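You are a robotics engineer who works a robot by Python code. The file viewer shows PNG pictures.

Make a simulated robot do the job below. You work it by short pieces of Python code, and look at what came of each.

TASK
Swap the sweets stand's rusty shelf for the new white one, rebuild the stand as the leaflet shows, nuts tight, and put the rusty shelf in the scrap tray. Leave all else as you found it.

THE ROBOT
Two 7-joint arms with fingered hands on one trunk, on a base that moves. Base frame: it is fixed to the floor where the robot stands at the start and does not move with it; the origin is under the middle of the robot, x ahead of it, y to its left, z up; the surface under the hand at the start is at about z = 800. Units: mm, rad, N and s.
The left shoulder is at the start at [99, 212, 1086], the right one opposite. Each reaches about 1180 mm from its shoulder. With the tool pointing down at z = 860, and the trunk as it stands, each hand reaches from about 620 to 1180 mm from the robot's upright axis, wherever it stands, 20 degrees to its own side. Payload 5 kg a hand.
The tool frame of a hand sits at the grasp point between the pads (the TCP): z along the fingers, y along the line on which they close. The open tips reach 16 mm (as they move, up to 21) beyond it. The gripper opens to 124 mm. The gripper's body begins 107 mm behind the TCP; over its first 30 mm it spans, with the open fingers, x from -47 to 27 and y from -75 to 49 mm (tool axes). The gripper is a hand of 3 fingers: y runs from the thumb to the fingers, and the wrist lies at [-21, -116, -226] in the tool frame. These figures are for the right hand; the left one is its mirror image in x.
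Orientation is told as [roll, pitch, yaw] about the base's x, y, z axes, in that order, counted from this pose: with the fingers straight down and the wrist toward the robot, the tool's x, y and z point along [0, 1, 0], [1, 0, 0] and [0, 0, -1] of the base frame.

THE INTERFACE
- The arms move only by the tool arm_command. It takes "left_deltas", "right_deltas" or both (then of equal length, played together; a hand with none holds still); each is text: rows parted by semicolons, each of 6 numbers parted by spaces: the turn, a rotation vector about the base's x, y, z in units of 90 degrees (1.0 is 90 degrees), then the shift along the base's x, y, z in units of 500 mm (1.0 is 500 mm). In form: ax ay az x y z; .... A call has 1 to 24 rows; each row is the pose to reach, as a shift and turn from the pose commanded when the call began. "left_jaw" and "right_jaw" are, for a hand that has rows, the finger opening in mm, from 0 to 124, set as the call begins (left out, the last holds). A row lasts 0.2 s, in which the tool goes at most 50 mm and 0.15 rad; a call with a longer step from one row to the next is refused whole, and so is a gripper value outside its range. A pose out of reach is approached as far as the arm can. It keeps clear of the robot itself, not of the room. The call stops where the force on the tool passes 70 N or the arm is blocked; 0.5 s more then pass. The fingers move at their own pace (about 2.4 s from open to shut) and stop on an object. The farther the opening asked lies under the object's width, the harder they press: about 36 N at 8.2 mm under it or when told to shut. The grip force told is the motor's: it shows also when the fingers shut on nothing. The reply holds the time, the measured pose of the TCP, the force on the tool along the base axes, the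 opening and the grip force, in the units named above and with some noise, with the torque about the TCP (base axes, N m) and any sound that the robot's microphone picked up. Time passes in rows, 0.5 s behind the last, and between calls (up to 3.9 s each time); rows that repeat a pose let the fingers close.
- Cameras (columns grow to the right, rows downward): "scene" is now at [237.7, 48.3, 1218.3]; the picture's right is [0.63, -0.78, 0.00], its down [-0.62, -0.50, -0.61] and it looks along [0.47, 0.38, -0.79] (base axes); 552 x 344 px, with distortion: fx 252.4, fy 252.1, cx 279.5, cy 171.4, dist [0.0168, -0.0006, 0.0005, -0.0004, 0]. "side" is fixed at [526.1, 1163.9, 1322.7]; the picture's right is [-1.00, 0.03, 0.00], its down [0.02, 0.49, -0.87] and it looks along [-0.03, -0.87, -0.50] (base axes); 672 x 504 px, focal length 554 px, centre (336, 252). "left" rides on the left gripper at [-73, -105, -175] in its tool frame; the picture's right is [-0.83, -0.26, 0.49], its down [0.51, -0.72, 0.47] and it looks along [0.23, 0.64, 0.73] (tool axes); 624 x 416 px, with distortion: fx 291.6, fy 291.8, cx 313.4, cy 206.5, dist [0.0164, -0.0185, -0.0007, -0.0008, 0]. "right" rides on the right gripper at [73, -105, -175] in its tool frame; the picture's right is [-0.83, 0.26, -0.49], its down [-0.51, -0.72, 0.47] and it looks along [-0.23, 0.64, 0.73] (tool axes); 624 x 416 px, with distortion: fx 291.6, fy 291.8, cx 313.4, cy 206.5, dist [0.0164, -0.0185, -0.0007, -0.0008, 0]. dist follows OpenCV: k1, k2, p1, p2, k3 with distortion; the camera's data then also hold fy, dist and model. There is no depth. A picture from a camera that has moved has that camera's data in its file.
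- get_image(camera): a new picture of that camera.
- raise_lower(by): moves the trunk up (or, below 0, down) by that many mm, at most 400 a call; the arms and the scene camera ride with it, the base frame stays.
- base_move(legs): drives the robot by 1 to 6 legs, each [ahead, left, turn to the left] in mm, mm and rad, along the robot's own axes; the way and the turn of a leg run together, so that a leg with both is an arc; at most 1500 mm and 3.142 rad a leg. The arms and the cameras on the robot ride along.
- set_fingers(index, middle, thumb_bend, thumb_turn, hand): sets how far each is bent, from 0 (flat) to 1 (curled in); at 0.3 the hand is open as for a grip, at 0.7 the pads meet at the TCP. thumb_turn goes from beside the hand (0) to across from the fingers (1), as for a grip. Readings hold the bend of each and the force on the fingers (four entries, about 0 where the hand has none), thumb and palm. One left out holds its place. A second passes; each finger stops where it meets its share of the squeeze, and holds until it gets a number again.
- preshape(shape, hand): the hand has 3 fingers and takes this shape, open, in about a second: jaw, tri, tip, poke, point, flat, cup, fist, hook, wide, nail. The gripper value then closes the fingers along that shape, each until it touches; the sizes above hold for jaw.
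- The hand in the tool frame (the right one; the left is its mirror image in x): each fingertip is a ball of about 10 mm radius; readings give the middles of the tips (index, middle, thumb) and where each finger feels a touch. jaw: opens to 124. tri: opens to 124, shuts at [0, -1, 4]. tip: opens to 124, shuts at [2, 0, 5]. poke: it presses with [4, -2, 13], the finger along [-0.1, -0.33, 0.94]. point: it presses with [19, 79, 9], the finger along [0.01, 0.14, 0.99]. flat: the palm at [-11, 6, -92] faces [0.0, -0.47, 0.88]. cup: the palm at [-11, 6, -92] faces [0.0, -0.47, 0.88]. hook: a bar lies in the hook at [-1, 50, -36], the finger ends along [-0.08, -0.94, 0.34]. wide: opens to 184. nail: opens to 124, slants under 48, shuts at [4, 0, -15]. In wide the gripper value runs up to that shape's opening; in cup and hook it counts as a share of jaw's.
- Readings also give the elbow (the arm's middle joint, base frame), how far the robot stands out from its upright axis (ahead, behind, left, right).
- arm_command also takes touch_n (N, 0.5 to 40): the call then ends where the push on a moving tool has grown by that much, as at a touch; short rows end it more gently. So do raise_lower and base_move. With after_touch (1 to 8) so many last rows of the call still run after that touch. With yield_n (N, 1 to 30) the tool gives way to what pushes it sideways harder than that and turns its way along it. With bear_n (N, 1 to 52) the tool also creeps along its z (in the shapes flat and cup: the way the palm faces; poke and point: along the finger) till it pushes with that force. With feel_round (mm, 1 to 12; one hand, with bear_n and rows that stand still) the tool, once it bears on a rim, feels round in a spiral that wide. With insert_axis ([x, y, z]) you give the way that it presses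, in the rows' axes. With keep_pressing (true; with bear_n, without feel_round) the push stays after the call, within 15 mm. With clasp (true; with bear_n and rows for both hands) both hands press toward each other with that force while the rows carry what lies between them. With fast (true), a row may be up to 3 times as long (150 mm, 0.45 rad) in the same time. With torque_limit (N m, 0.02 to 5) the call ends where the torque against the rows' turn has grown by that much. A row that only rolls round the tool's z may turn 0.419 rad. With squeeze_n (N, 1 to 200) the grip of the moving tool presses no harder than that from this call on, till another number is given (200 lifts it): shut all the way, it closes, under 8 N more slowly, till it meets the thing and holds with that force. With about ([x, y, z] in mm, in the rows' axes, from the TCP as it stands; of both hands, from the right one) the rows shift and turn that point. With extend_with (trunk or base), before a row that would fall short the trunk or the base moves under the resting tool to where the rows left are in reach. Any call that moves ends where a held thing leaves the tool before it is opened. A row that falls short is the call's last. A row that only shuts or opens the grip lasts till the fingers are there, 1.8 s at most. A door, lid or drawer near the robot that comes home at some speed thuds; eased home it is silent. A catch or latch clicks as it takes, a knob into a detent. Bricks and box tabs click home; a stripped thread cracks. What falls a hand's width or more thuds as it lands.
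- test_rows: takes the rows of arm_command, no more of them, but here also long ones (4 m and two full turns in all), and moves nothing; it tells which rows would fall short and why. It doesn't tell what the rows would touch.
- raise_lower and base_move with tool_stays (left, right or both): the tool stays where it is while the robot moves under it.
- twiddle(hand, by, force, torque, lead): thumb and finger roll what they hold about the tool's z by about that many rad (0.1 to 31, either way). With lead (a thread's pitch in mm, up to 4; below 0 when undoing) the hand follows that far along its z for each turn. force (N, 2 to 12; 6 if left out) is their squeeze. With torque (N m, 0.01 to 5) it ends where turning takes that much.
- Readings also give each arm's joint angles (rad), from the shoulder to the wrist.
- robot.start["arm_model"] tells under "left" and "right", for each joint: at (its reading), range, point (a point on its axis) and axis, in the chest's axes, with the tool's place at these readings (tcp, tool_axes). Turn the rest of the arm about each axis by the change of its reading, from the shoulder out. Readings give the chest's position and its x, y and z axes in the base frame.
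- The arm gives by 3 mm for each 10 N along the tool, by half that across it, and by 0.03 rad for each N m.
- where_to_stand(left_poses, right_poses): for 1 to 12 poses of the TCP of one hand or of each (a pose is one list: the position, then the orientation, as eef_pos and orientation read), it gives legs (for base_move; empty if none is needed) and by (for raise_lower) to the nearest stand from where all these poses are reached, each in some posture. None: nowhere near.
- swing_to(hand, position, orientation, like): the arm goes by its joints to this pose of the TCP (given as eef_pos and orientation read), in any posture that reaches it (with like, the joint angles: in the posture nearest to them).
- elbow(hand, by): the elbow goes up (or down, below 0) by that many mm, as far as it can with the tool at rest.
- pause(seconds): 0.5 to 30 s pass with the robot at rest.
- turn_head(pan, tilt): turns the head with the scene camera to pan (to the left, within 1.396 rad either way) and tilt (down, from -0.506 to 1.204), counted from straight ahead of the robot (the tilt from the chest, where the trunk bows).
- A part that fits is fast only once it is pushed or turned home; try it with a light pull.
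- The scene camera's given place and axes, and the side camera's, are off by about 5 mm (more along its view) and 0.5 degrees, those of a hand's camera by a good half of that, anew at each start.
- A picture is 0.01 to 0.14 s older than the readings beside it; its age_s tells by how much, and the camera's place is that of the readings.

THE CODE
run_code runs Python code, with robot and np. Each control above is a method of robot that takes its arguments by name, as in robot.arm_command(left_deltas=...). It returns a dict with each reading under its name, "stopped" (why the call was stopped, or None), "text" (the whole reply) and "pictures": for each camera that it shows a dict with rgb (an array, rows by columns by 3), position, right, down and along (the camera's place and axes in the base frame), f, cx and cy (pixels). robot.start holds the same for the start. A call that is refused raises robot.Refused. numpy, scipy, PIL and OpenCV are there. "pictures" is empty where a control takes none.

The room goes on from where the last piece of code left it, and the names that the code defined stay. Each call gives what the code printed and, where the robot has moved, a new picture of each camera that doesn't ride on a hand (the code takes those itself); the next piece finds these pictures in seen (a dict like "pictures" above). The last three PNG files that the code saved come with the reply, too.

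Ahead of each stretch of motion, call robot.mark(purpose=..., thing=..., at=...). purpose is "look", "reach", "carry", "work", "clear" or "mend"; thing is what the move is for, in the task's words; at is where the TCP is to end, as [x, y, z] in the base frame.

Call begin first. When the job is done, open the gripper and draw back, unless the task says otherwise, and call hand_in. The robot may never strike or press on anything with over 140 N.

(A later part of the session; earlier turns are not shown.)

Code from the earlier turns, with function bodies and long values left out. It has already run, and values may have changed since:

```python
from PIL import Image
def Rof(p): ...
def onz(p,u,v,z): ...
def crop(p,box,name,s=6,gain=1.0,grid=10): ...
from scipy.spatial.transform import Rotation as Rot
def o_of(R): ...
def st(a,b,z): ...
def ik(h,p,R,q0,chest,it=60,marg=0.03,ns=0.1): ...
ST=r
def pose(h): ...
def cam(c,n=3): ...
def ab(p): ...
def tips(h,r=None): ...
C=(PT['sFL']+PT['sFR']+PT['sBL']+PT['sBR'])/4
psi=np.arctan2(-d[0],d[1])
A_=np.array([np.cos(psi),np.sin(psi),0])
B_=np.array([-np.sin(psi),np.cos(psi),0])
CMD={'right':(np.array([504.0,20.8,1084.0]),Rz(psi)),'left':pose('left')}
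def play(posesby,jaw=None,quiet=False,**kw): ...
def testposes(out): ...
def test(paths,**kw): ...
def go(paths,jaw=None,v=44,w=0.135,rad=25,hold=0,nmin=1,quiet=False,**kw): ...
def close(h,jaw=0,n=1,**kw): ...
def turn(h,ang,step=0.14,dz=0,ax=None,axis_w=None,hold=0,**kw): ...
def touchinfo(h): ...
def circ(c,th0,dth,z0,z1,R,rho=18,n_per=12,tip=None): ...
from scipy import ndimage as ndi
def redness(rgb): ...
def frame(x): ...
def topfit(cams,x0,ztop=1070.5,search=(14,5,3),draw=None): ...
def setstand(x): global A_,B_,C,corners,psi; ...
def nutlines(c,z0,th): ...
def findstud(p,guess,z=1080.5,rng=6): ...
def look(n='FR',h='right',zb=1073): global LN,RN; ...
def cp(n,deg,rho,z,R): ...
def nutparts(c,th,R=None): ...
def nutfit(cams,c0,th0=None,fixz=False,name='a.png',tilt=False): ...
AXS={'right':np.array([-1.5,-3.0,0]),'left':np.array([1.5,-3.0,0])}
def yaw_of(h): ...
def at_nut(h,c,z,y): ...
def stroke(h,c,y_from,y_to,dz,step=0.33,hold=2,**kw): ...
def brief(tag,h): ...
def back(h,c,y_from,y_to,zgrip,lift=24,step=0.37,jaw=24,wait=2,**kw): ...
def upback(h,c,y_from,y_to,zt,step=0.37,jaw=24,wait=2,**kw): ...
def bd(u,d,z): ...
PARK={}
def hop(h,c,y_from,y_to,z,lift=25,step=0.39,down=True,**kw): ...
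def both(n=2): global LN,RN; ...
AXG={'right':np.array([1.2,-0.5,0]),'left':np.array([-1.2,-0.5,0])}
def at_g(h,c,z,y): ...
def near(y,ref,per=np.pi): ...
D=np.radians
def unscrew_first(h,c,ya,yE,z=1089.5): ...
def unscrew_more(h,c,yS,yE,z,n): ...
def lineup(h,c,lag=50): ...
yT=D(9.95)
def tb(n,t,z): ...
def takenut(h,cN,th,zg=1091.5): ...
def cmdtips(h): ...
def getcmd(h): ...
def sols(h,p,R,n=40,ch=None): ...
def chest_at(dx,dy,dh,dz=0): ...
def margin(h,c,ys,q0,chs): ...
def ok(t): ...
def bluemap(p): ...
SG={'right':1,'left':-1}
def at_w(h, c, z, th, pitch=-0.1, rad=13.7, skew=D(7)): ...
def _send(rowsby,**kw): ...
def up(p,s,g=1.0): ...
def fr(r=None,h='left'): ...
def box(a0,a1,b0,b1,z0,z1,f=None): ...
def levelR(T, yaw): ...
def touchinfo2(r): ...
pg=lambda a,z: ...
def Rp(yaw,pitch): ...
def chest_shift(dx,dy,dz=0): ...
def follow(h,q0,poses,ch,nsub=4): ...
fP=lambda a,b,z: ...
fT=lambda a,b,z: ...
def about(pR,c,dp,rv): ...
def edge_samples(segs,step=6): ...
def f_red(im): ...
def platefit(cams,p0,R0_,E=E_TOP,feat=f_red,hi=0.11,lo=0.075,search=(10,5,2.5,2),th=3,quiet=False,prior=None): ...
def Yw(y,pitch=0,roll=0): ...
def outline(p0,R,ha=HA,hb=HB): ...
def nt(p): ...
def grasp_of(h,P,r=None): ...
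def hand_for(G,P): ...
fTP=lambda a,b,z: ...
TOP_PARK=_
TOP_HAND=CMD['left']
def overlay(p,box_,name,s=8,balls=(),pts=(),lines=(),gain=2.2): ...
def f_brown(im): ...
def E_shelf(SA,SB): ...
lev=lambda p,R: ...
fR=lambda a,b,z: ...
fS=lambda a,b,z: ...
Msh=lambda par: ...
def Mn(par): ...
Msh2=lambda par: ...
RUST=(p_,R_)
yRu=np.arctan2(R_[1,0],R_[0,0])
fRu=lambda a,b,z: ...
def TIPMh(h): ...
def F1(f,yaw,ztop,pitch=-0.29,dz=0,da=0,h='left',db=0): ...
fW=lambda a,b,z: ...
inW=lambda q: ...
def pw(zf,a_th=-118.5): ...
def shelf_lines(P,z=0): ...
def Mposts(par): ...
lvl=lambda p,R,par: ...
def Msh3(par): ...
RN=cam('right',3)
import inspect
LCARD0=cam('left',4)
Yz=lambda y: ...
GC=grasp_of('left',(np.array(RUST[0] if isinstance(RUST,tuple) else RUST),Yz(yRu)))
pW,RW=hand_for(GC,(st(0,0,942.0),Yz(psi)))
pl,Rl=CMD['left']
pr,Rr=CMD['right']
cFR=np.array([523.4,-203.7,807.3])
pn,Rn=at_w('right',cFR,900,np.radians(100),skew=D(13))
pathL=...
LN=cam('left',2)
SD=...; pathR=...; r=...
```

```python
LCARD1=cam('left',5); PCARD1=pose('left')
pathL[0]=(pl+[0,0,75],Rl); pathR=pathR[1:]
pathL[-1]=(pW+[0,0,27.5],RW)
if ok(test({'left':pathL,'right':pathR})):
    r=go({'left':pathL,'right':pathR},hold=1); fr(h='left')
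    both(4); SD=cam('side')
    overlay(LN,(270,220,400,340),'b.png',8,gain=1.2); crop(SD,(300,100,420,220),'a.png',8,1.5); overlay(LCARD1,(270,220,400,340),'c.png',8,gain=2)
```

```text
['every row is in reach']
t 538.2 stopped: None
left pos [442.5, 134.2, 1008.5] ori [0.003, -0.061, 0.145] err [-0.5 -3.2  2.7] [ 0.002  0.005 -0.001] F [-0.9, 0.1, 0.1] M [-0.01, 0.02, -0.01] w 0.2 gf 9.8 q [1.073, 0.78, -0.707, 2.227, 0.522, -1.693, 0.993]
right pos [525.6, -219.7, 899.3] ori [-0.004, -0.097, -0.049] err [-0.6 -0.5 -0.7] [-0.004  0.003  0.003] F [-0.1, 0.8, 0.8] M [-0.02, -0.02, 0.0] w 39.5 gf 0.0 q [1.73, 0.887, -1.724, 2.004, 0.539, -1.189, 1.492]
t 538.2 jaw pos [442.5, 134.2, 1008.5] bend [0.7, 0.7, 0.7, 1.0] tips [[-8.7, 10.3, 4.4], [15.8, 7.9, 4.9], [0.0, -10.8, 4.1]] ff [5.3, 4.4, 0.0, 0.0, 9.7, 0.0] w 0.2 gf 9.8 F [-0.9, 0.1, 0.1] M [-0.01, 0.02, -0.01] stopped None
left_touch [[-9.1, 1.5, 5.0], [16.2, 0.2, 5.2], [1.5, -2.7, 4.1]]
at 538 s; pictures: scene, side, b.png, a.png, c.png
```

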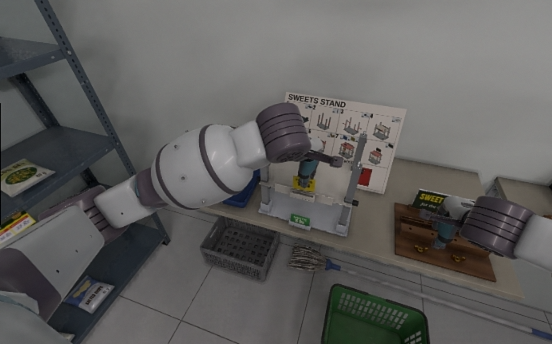

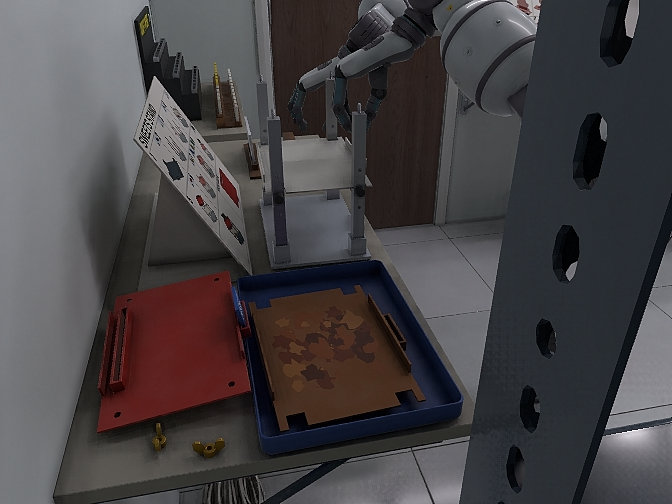

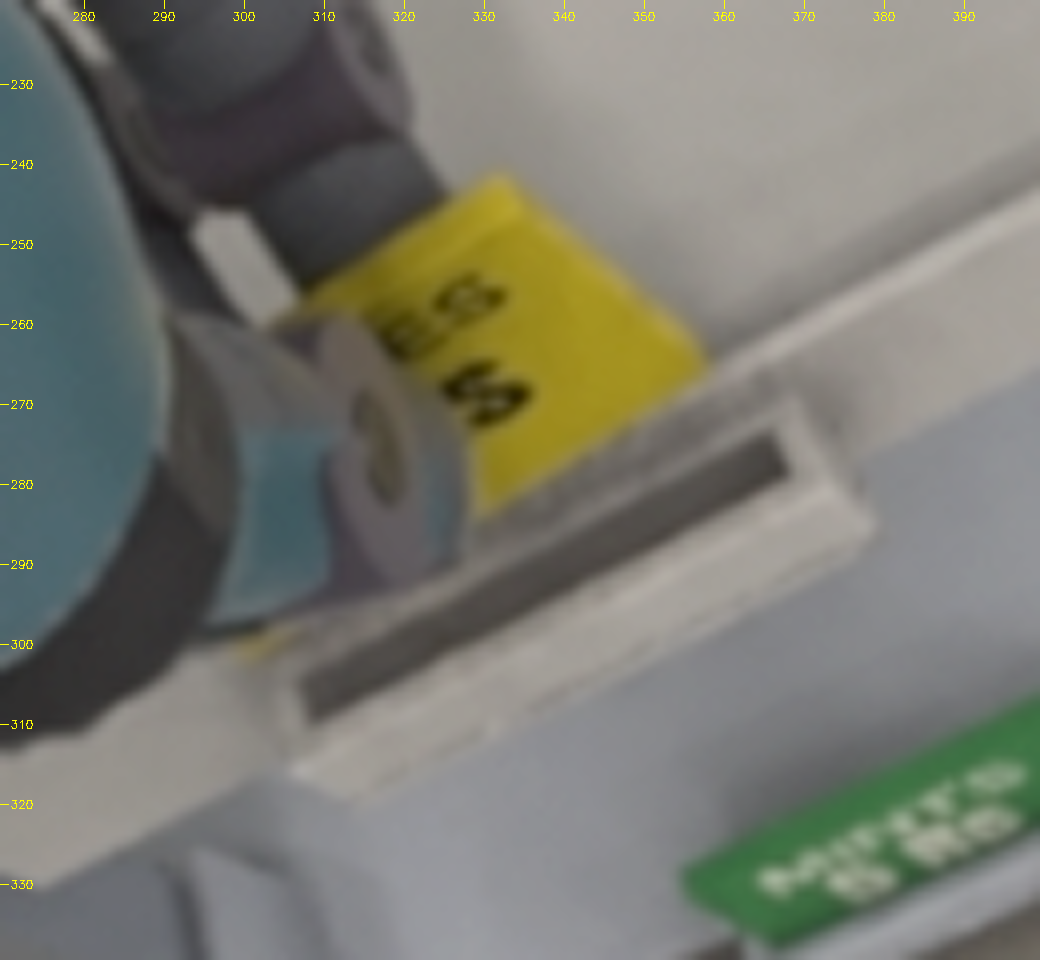

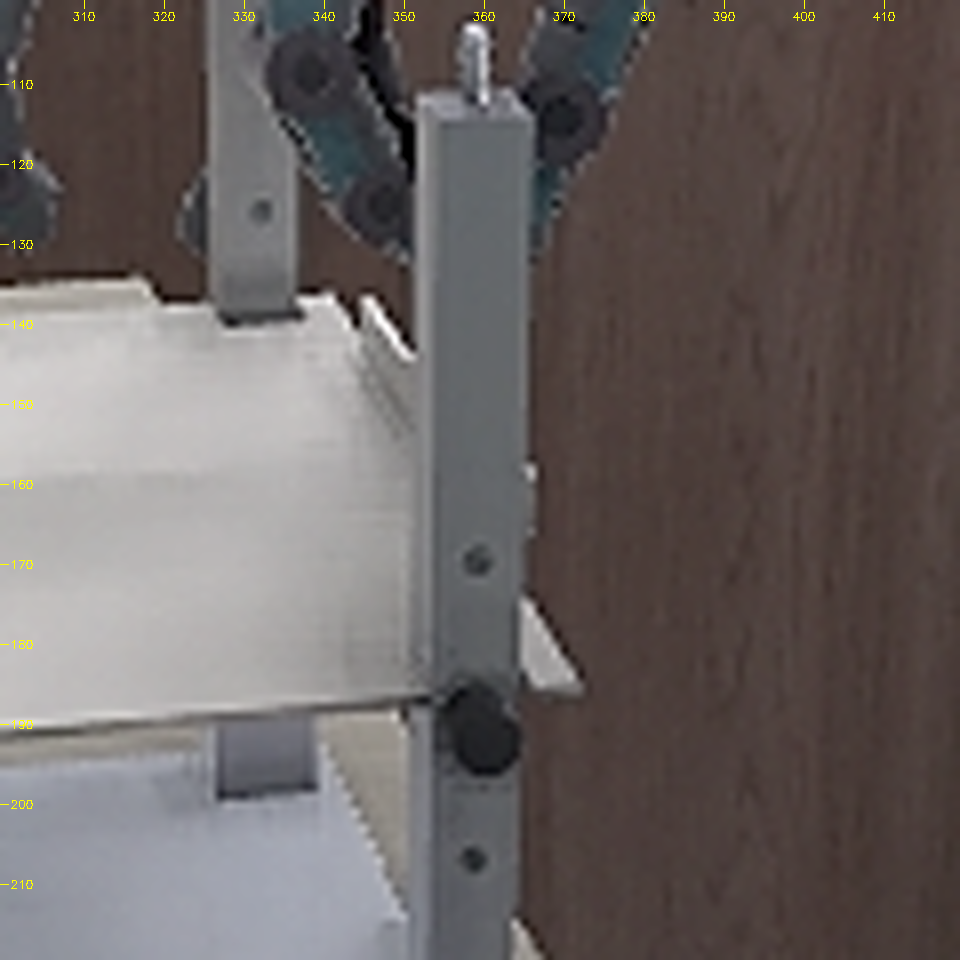

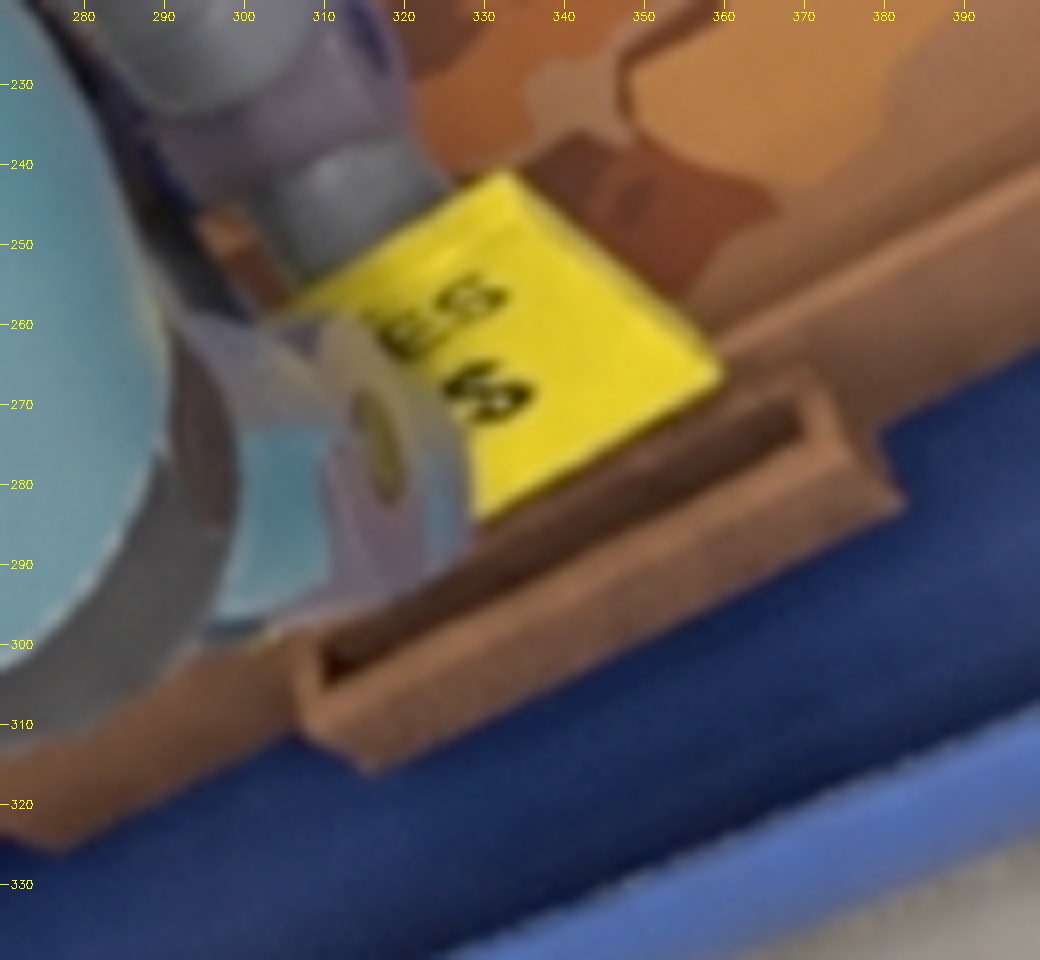

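```python
def handfrom(p,h):
    # hand pose from the raw camera pose
    raw=p['raw']; Rc_=Rof(raw)
    cp={'left':np.array([-73,-105,-175.]),'right':np.array([73,-105,-175.])}[h]
    return raw['position'],Rc_
for p in (LCARD1,LN): print(p['raw']['position'],p['position'])
print(PCARD1[0]+PCARD1[1]@np.array([-73,-105,-175.]), pose('left')[0]+pose('left')[1]@np.array([-73,-105,-175.]))
sR=[(308.8,300.7),(310.7,305.3),(367.9,268.5),(370,274)]; sW=[(306.6,305.3),(308.3,310.2),(365.9,273),(368,279)]
XR=np.array([onz(LCARD1,u,v,830.3) for u,v in sR]); 
for zt in (951,953,955):
    XW=np.array([onz(LN,u,v,zt) for u,v in sW]); print(zt,[ab(x) for x in XW], np.linalg.norm(XW[3]-XW[1]))
print(((XR-RUST[0])@Yz(yRu)).round(1), np.linalg.norm(XR[3]-XR[1]))
print(CMD['left'][0], getcmd('left'))
Image.fromarray(up(LN,2,1.3)).save('a.png'); Image.fromarray(up(RN,2,1.3)).save('b.png')
```

```text
[ 321.5  425.2 1051.5] [ 317.28026546  420.41580686 1051.54908153]
[ 340.1   45.1 1176.7] [ 335.4692573    40.7125742  1176.76155813]
[ 322.10655799  424.76638674 1050.3881386 ] [ 338.87571286   44.76385292 1176.55410649]
951 [array([-98.2,  30.6, 951. ]), array([-103.2,   30. ,  951. ]), array([-97.2, -31.9, 951. ]), array([-103.1,  -31.6,  951. ])] 61.62745422548482
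953 [array([-99.2,  29.6, 953. ]), array([-104.2,   29. ,  953. ]), array([-98.3, -32.4, 953. ]), array([-104.1,  -32. ,  953. ])] 61.081502516646715
955 [array([-100.3,   28.6,  955. ]), array([-105.3,   28. ,  955. ]), array([-99.4, -32.8, 955. ]), array([-105.2,  -32.5,  955. ])] 60.535550807808626
[[ -98.3   29.7   11. ]
 [-103.1   28.9   11. ]
 [ -97.   -31.5   11. ]
 [-102.5  -31.4   11. ]] 60.235347668311626
[ 442.98229778  137.4461965  1005.81958601] [ 442.30531447  136.9165532  1005.96754546]
at 538 s; pictures: scene, side, a.png, b.png
```

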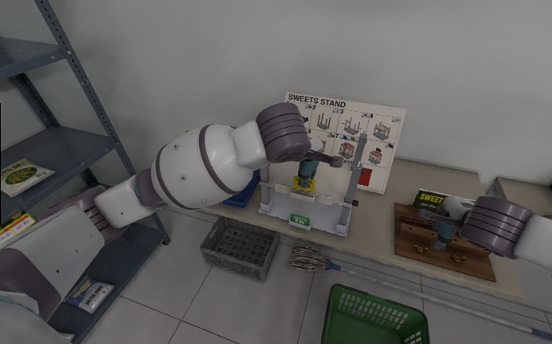

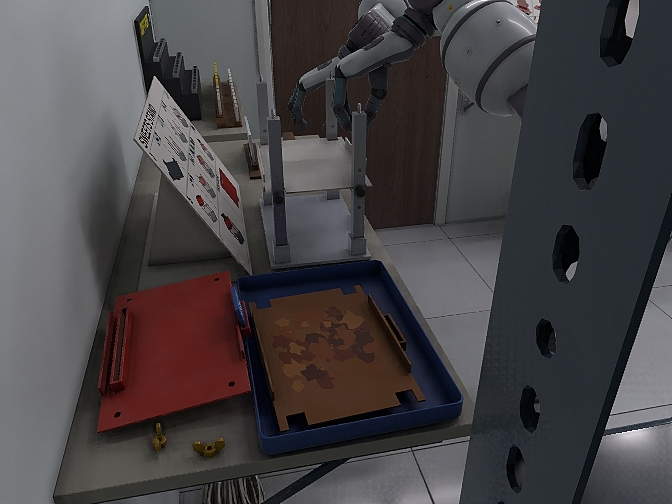

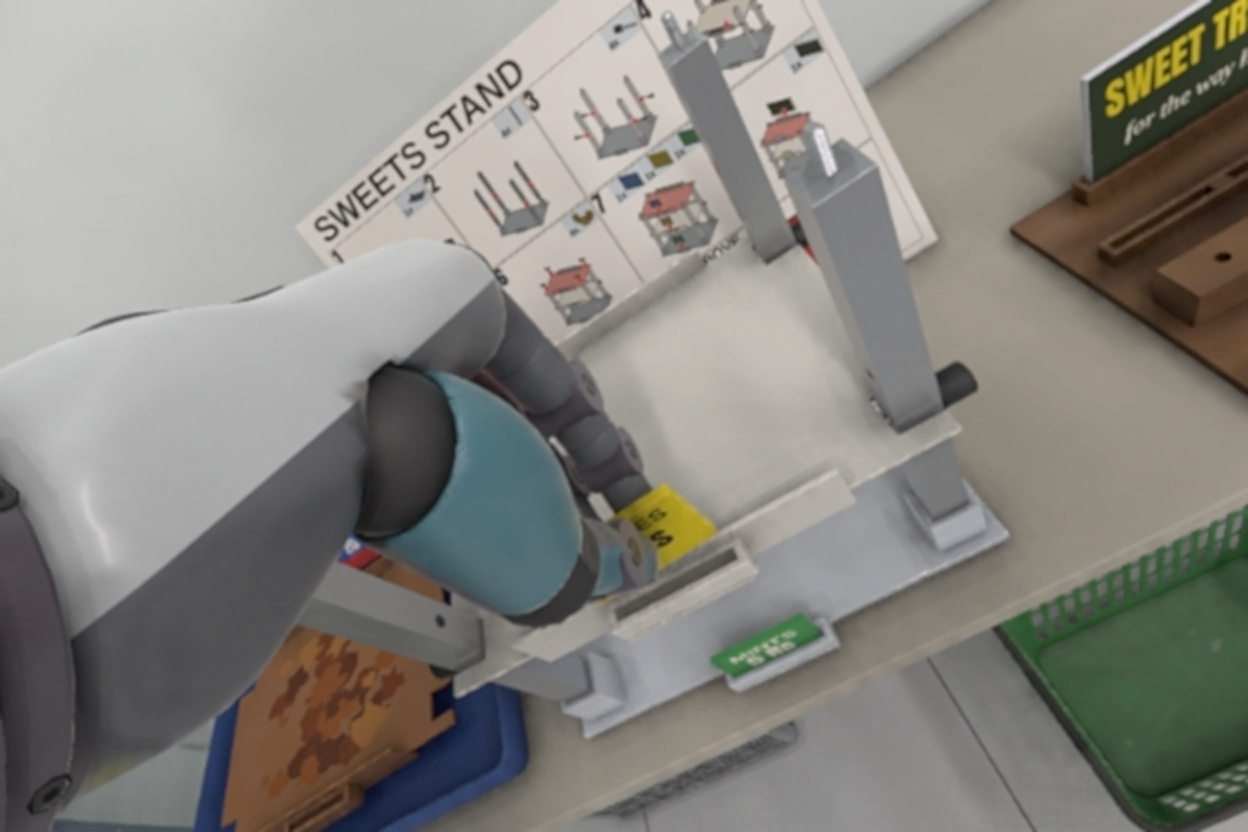

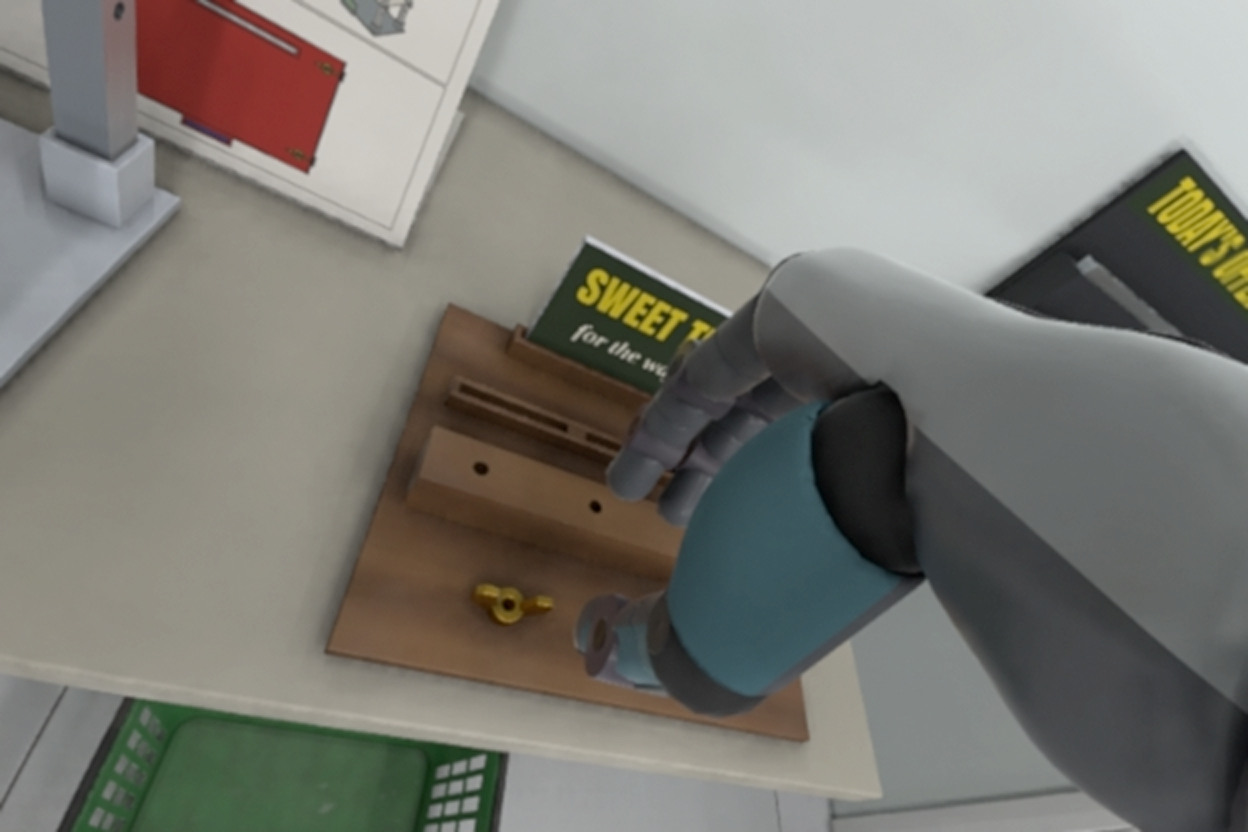

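```python
am=robot.start['arm_model']['left']
print([j['range'] for j in (am['joints'] if isinstance(am,dict) and 'joints' in am else am)] if True else am)
print(ST['left_joint angles'], ST['left_elbow'])
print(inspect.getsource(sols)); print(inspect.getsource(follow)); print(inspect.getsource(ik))
LN=cam('left',2); print(LN['raw']['position'])
print(robot.test_rows(left_deltas='0 0 0 0 0 0; 0 0 0 0 0 -0.02; 0 0 0 0 0 -0.056')['text'])
```

```text
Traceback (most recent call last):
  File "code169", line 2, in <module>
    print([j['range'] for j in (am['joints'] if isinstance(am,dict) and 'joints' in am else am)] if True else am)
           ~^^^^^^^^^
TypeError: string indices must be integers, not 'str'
at 538 s; pictures: none, as the robot has not moved
```

```python
print(am['range'] if 'range' in am else am)
print(ST['left_joint angles'], ST['left_elbow'])
LN=cam('left',2); print(LN['raw']['position'])
print(robot.test_rows(left_deltas='0 0 0 0 0 0; 0 0 0 0 0 -0.02; 0 0 0 0 0 -0.056')['text'])
```

```text
[[-1.15192, 2.96706], [-0.40143, 2.56563], [-2.56563, 2.56563], [0.03491, 2.51327], [-2.86234, 2.86234], [-2.00713, 2.00713], [-3.00197, 3.00197]]
[1.073, 0.78, -0.707, 2.227, 0.522, -1.693, 0.993] [77.9, 468.2, 1042.9]
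[ 340.1   45.1 1176.7]
every row is in reach
left fingertips at the last pose, as now bent (base frame): [[454.0, 130.0, 974.0], [448.0, 154.0, 974.0], [432.0, 135.0, 973.0]]
at 538 s; pictures: scene, side
```

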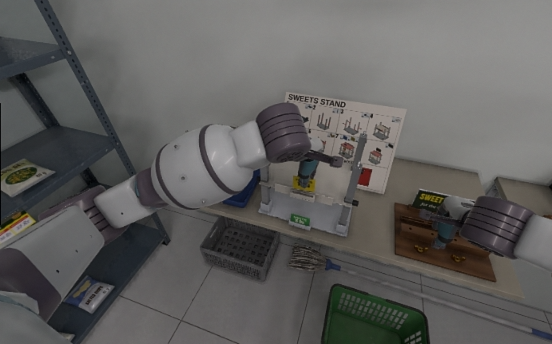

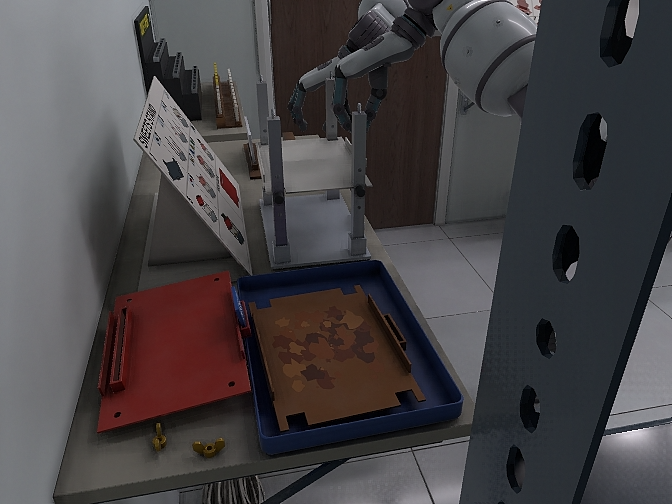

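```python
pW2=pW-1.5*A_-0.6*B_+[0,0,0.5]
robot.mark(purpose='carry',thing='yellow price card',at=list(pW2.round(1)))
r=play({'left':[(pW2+[0,0,z],RW) for z in (24,18,14.5,14,14)]},touch_n=3); fr(h='left')
LN=cam('left',4); overlay(LN,(270,220,400,340),'b.png',8,gain=1.2)
print(ab(pose('left')[0]),ab(pW2))
```

```text
t 539.4 stopped: None
left pos [442.1, 137.0, 993.5] ori [0.003, -0.061, 0.145] err [0.5 0.4 0.7] [ 0.002  0.005 -0.001] F [-0.1, -0.6, 0.5] M [0.0, -0.01, 0.01] w 0.2 gf 10.1 q [1.047, 0.787, -0.712, 2.227, 0.501, -1.669, 0.997]
t 539.4 jaw pos [442.1, 137.0, 993.5] bend [0.7, 0.7, 0.7, 1.0] tips [[-8.7, 10.3, 4.4], [15.8, 7.9, 4.9], [0.0, -10.8, 4.1]] ff [5.4, 4.3, 0.0, 0.0, 9.8, 0.1] w 0.2 gf 10.1 F [-0.1, -0.6, 0.5] M [0.0, -0.01, 0.01] stopped None
left_touch [[-8.2, 2.4, 5.1], [16.1, 1.2, 5.1], [1.3, -3.6, 3.7]]
[-100.7   -3.4  993.5] [-101.3   -3.7  978.8]
at 539 s; pictures: scene, side, b.png
```

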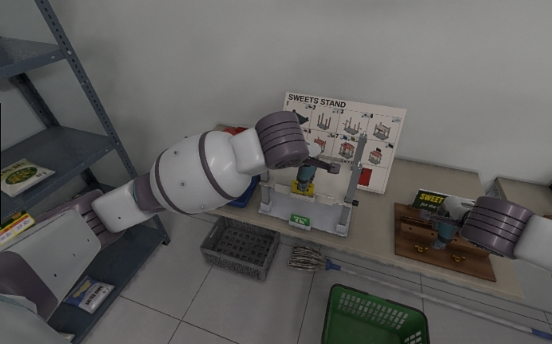

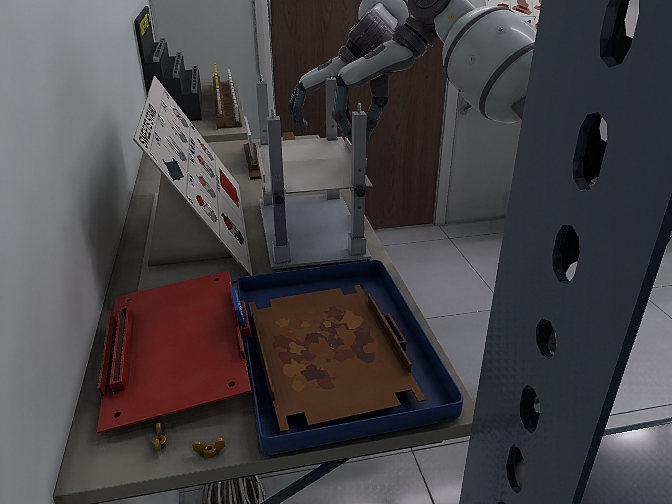

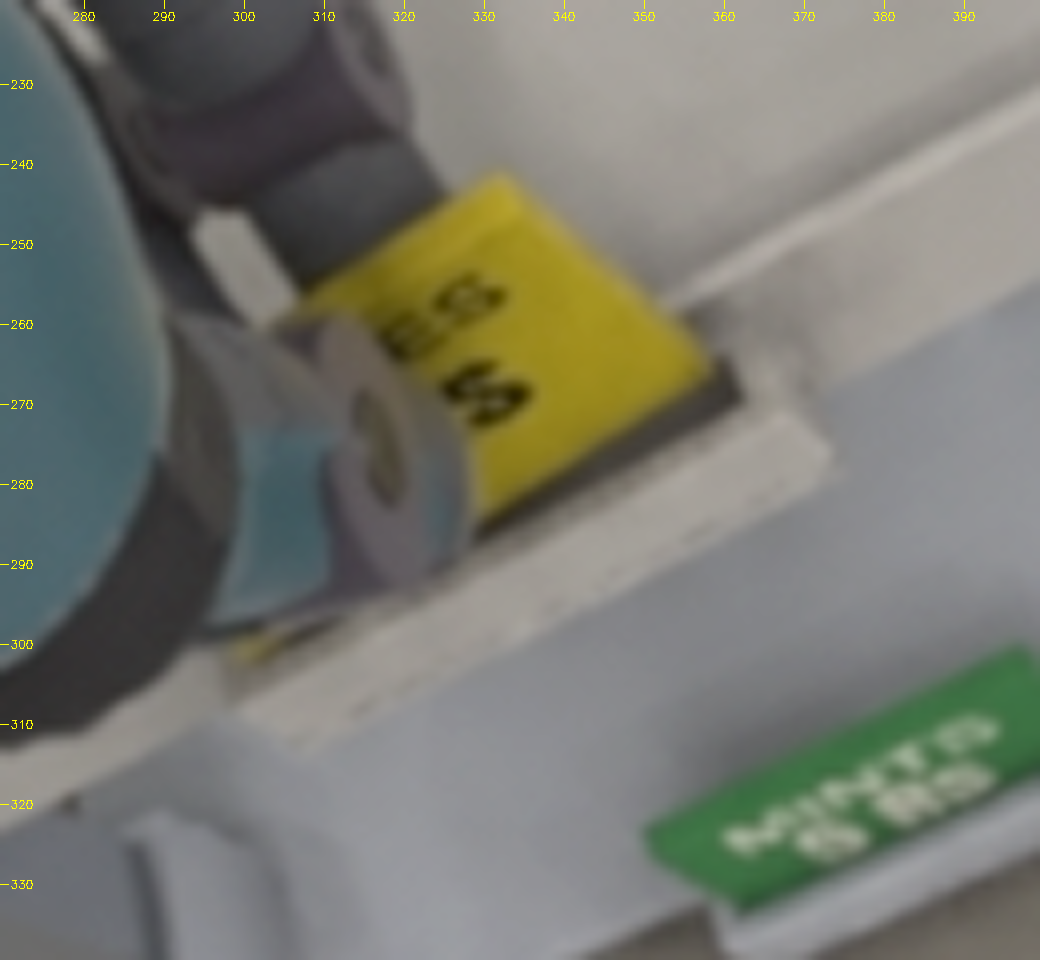

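```python
def edgepts(p,F,uv0,uv1,n=10,half=3.5,sign=1):
    uv0,uv1=np.array(uv0,float),np.array(uv1,float); t=(uv1-uv0)/np.linalg.norm(uv1-uv0); nn=np.array([-t[1],t[0]])
    out=[]
    for s in np.linspace(0,1,n):
        u=uv0+(uv1-uv0)*s; o=np.arange(-half,half+.01,.1)
        v=np.mean([ndi.map_coordinates(F,[(u[1]+k*t[1])+o*nn[1],(u[0]+k*t[0])+o*nn[0]],order=3) for k in (-1,0,1)],0)
        g=np.gradient(v)*sign; k=g.argmax(); out.append(u+o[k]*nn)
    return np.array(out)
def yel(p): im=p['rgb'].astype(float); return im[...,0]+im[...,1]-2*im[...,2]
def lum(p): return p['rgb'].astype(float).sum(2)
def lineab(X,f):
    Y=f(X); k=np.polyfit(Y[:,1],Y[:,0],1); return 'a0 %.2f yaw deg %.2f res %.2f'%(k[1],-np.degrees(k[0]),np.std(np.polyval(k,Y[:,1])-Y[:,0]))
fW=lambda X:(X-C)@Yz(psi); fR=lambda X:(X-RUST[0])@Yz(yRu)
e=edgepts(LN,lum(LN),(332,282),(356,267),10,2,-1); X=np.array([onz(LN,*u,958.2) for u in e]); print('card now',lineab(X,fW))
e=edgepts(LN,lum(LN),(331,287.5),(360,271),10,2,1); X=np.array([onz(LN,*u,953.5) for u in e]); print('slot now',lineab(X,fW))
e=edgepts(LCARD1,lum(LCARD1),(332,283),(357,268.5),10,2,-1); X=np.array([onz(LCARD1,*u,847.7) for u in e]); print('card tpl',lineab(X,fR))
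e=edgepts(LCARD1,lum(LCARD1),(314,303),(367,275.5),14,2,1); X=np.array([onz(LCARD1,*u,830.3) for u in e]); print('slot tpl',lineab(X,fR))
for nm,p,pts,z,f in (('now',LN,[(358.6,265.8),(300.5,302.6)],958.2,fW),('tpl',LCARD1,[(360,266.7),(302,300.3)],847.7,fR)): print(nm,f(np.array([onz(p,*u,z) for u in pts])).round(1))
crop(LN,(285,280,335,320),'a.png',20,1.3); crop(LCARD1,(285,280,335,320),'b.png',20,2)
```

```text
card now a0 -105.64 yaw deg 4.67 res 0.10
slot now a0 -105.34 yaw deg 0.21 res 0.09
card tpl a0 -103.52 yaw deg 2.22 res 0.08
slot tpl a0 -103.24 yaw deg 0.29 res 0.17
now [[-102.7  -32.4  958.2]
 [-107.4   25.6  958.2]]
tpl [[-102.2  -29.8   28.4]
 [-104.8   27.3   28.4]]
at 539 s; pictures: a.png, b.png
```

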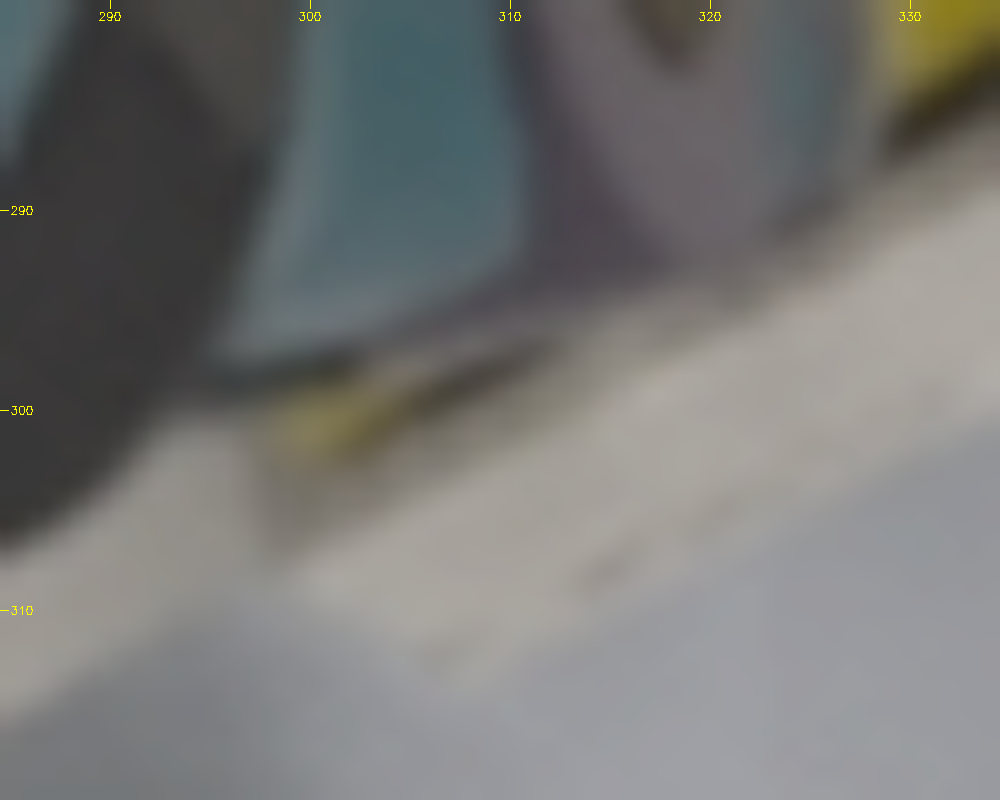

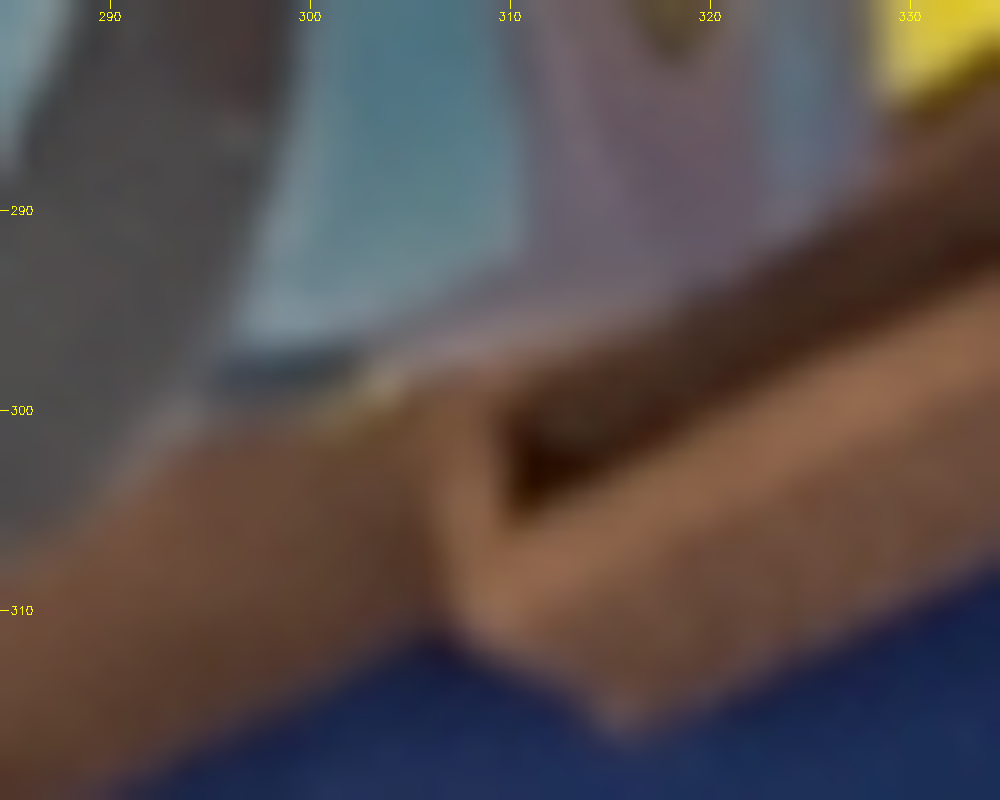

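```python
cC=st(-102.5,-3.4,958); G=CMD['left']
ps=[about(G,cC,1.5*f*B_+0.1*A_+[0,0,-dz],[0,0,-D(4.4)*f]) for f,dz in ((.6,.5),(1,1.5),(1,3),(1,5),(1,8),(1,11),(1,13.5),(1,15),(1,16.5))]
r=play({'left':ps},touch_n=2.5); fr(h='left'); print(touchinfo2(r))
LN=cam('left',4); overlay(LN,(270,220,400,340),'b.png',8,gain=1.2); overlay(LCARD0,(270,220,400,340),'c.png',8,gain=2)
print(ab(pose('left')[0]),ab(pW2))
```

```text
t 541.8 stopped: stopped in row 9 (left hand): the force on the tool changed by as much as was asked; the commanded pose now lies on the row's line, as far along as the tool got
left pos [441.1, 138.4, 979.2] ori [0.0, -0.061, 0.069] err [ 0.  -0.1  0.2] [0. 0. 0.] F [0.2, -0.9, 0.8] M [0.05, -0.01, 0.0] w 0.2 gf 10.1 q [1.016, 0.815, -0.707, 2.22, 0.524, -1.581, 0.937]
t 541.8 jaw pos [441.1, 138.4, 979.2] bend [0.7, 0.7, 0.7, 1.0] tips [[-8.7, 10.3, 4.4], [15.8, 7.9, 4.9], [0.0, -10.8, 4.1]] ff [5.5, 4.6, 0.0, 0.0, 10.1, 0.0] w 0.2 gf 10.1 F [0.2, -0.9, 0.8] M [0.05, -0.01, 0.0] stopped stopped in row 9 (left hand): the force on the tool changed by as much as was asked; the commanded pose now lies on the row's line, as far along as the tool got
left_touch [[-9.3, 2.1, 4.8], [15.9, 0.6, 5.2], [1.5, -3.6, 3.1]]
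["left joints allow a turn about the tool's z of: [4.189, -1.745]", "stopped in row 9 (left hand): the force on the tool changed by as much as was asked; the commanded pose now lies on the row's line, as far along as the tool got"]
[-101.5   -1.9  979.2] [-101.3   -3.7  978.8]
at 542 s; pictures: scene, side, b.png, c.png
```

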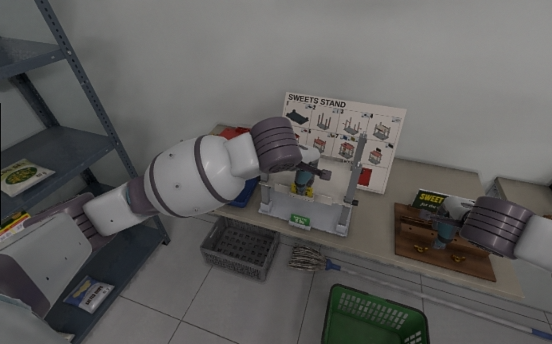

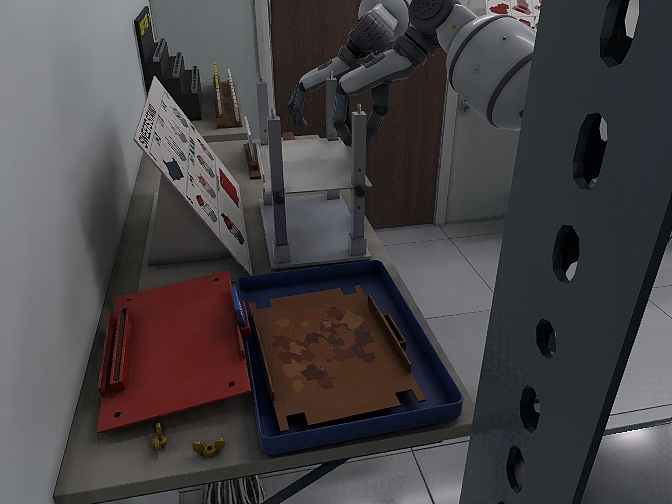

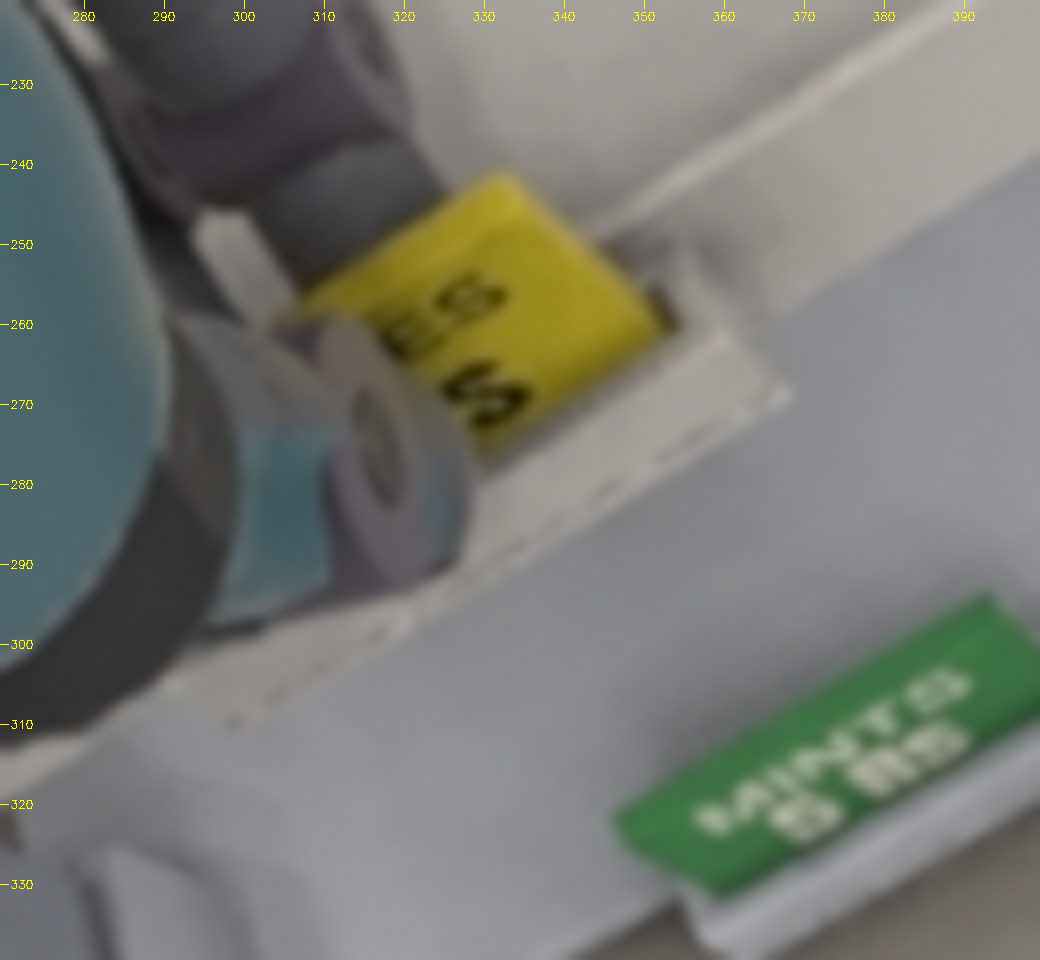

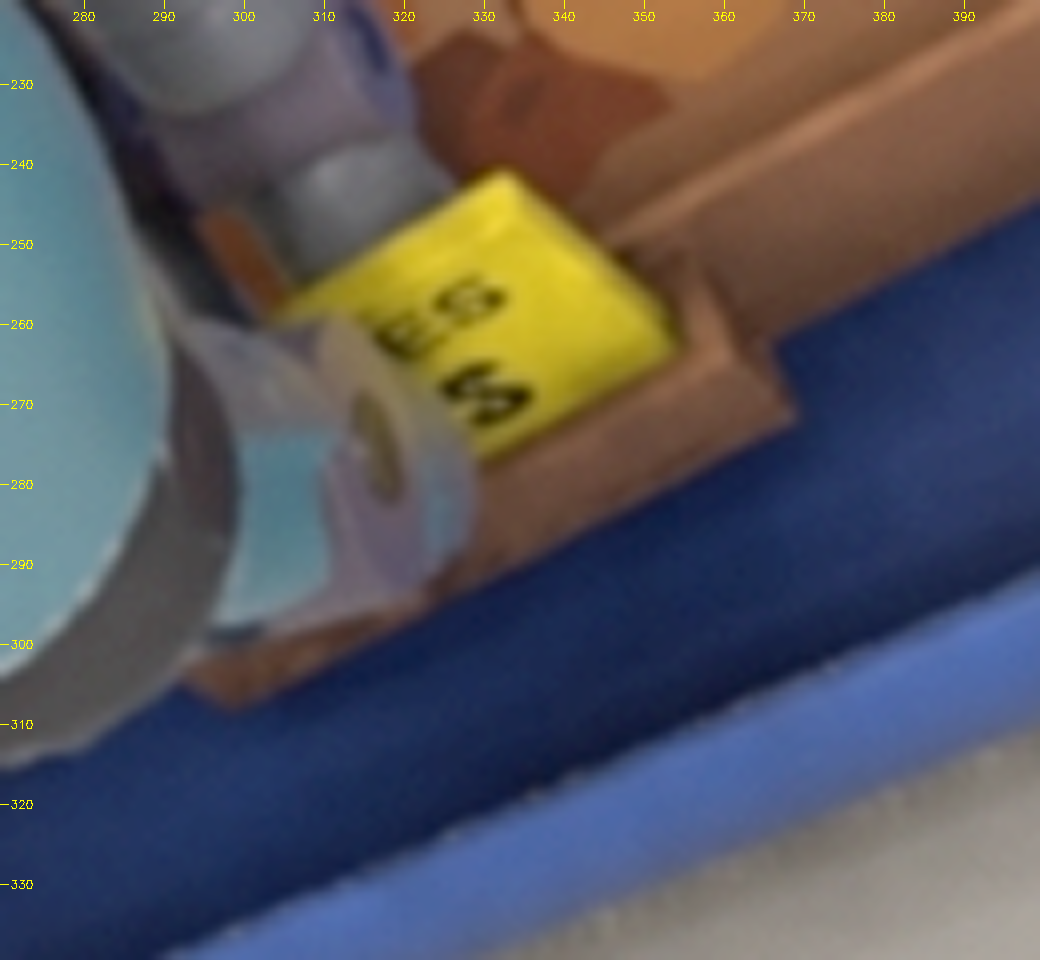

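```python
CMD['left']=(getcmd('left'),pose('left')[1])
print(TOP_PARK,TOP_HAND)
pT,RT=platefit([LCARD1],TOP_PARK[0],TOP_PARK[1])
pT2,RT2=platefit([LCARD0],TOP_PARK[0],TOP_PARK[1])
RN=cam('right',4)
cFR,thFR=nutfit([RN],PARK['FR'][0],PARK['FR'][1],fixz=True,name='a.png')
def F1p(P,pitch=-0.29,dz=0,da=0,db=0,h='left'):
    p,R=P; Rl=R@Rp(0,pitch); return p+R@np.array([-97.8+da,db,7.8+dz])-Rl@TIPMh(h),Rl
gT=F1p((pT,RT),dz=1); print(gT[0],o_of(gT[1]))
pl,Rl=CMD['left']
toTop=[(pl+[0,0,50],Rl),(st(-118,30,1105),Rp(psi,-0.08)),(st(-115,190,1112),Rp(psi,-0.1)),(gT[0]+[-25,-10,130],gT[1]),(gT[0]+[0,0,50],gT[1])]
Gs=lambda P,ex=-0.085:F1p(P,pitch=-0.29+ex,dz=1)
back=[gT,Gs((tb(815,390,890),Yz(yT))),Gs((tb(800,402,960),Yz(yT))),Gs((tb(640,410,1110),Yz(yT))),Gs((tb(575,250,1122),Yz(yT))),Gs((st(0,0,1115),Yz(psi))),Gs((st(0,0,1070),Yz(psi)))]
t=test({'left':toTop+back})
```

```text
(array([727.06476419, 528.26560297, 825.60744417]), array([[ 0.96961832, -0.21783224,  0.11130778],
       [ 0.21577328,  0.97597113,  0.03036846],
       [-0.11524841, -0.00542857,  0.99332187]])) (array([638.55425189, 503.42328212, 849.29680856]), array([[-0.19076475,  0.96914004,  0.15612943],
       [ 0.98163469,  0.18809875,  0.03181509],
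       [ 0.00146553,  0.15933126, -0.98722409]]))
plate [730.4 527.  824.5] rpy [ 0.18  5.91 13.14] n [67] res 0.21 sd [1.2  0.44 0.56 0.21 0.24 0.33]
plate [730.1 527.6 825.4] rpy [-0.08  6.04 12.82] n [63] res 0.21 sd [1.45 0.42 0.6  0.19 0.16 0.31]
nut [ 526.1 -202.6  807.3] ab [ -68.3 -351.8  807.3] wing deg rel stand 92.2 score -5.26 
[636.93396971 503.04737693 847.99229703] [ 0.00311264 -0.18679135  0.22846259]
['every row is in reach']
at 542 s; pictures: scene, side, a.png
```

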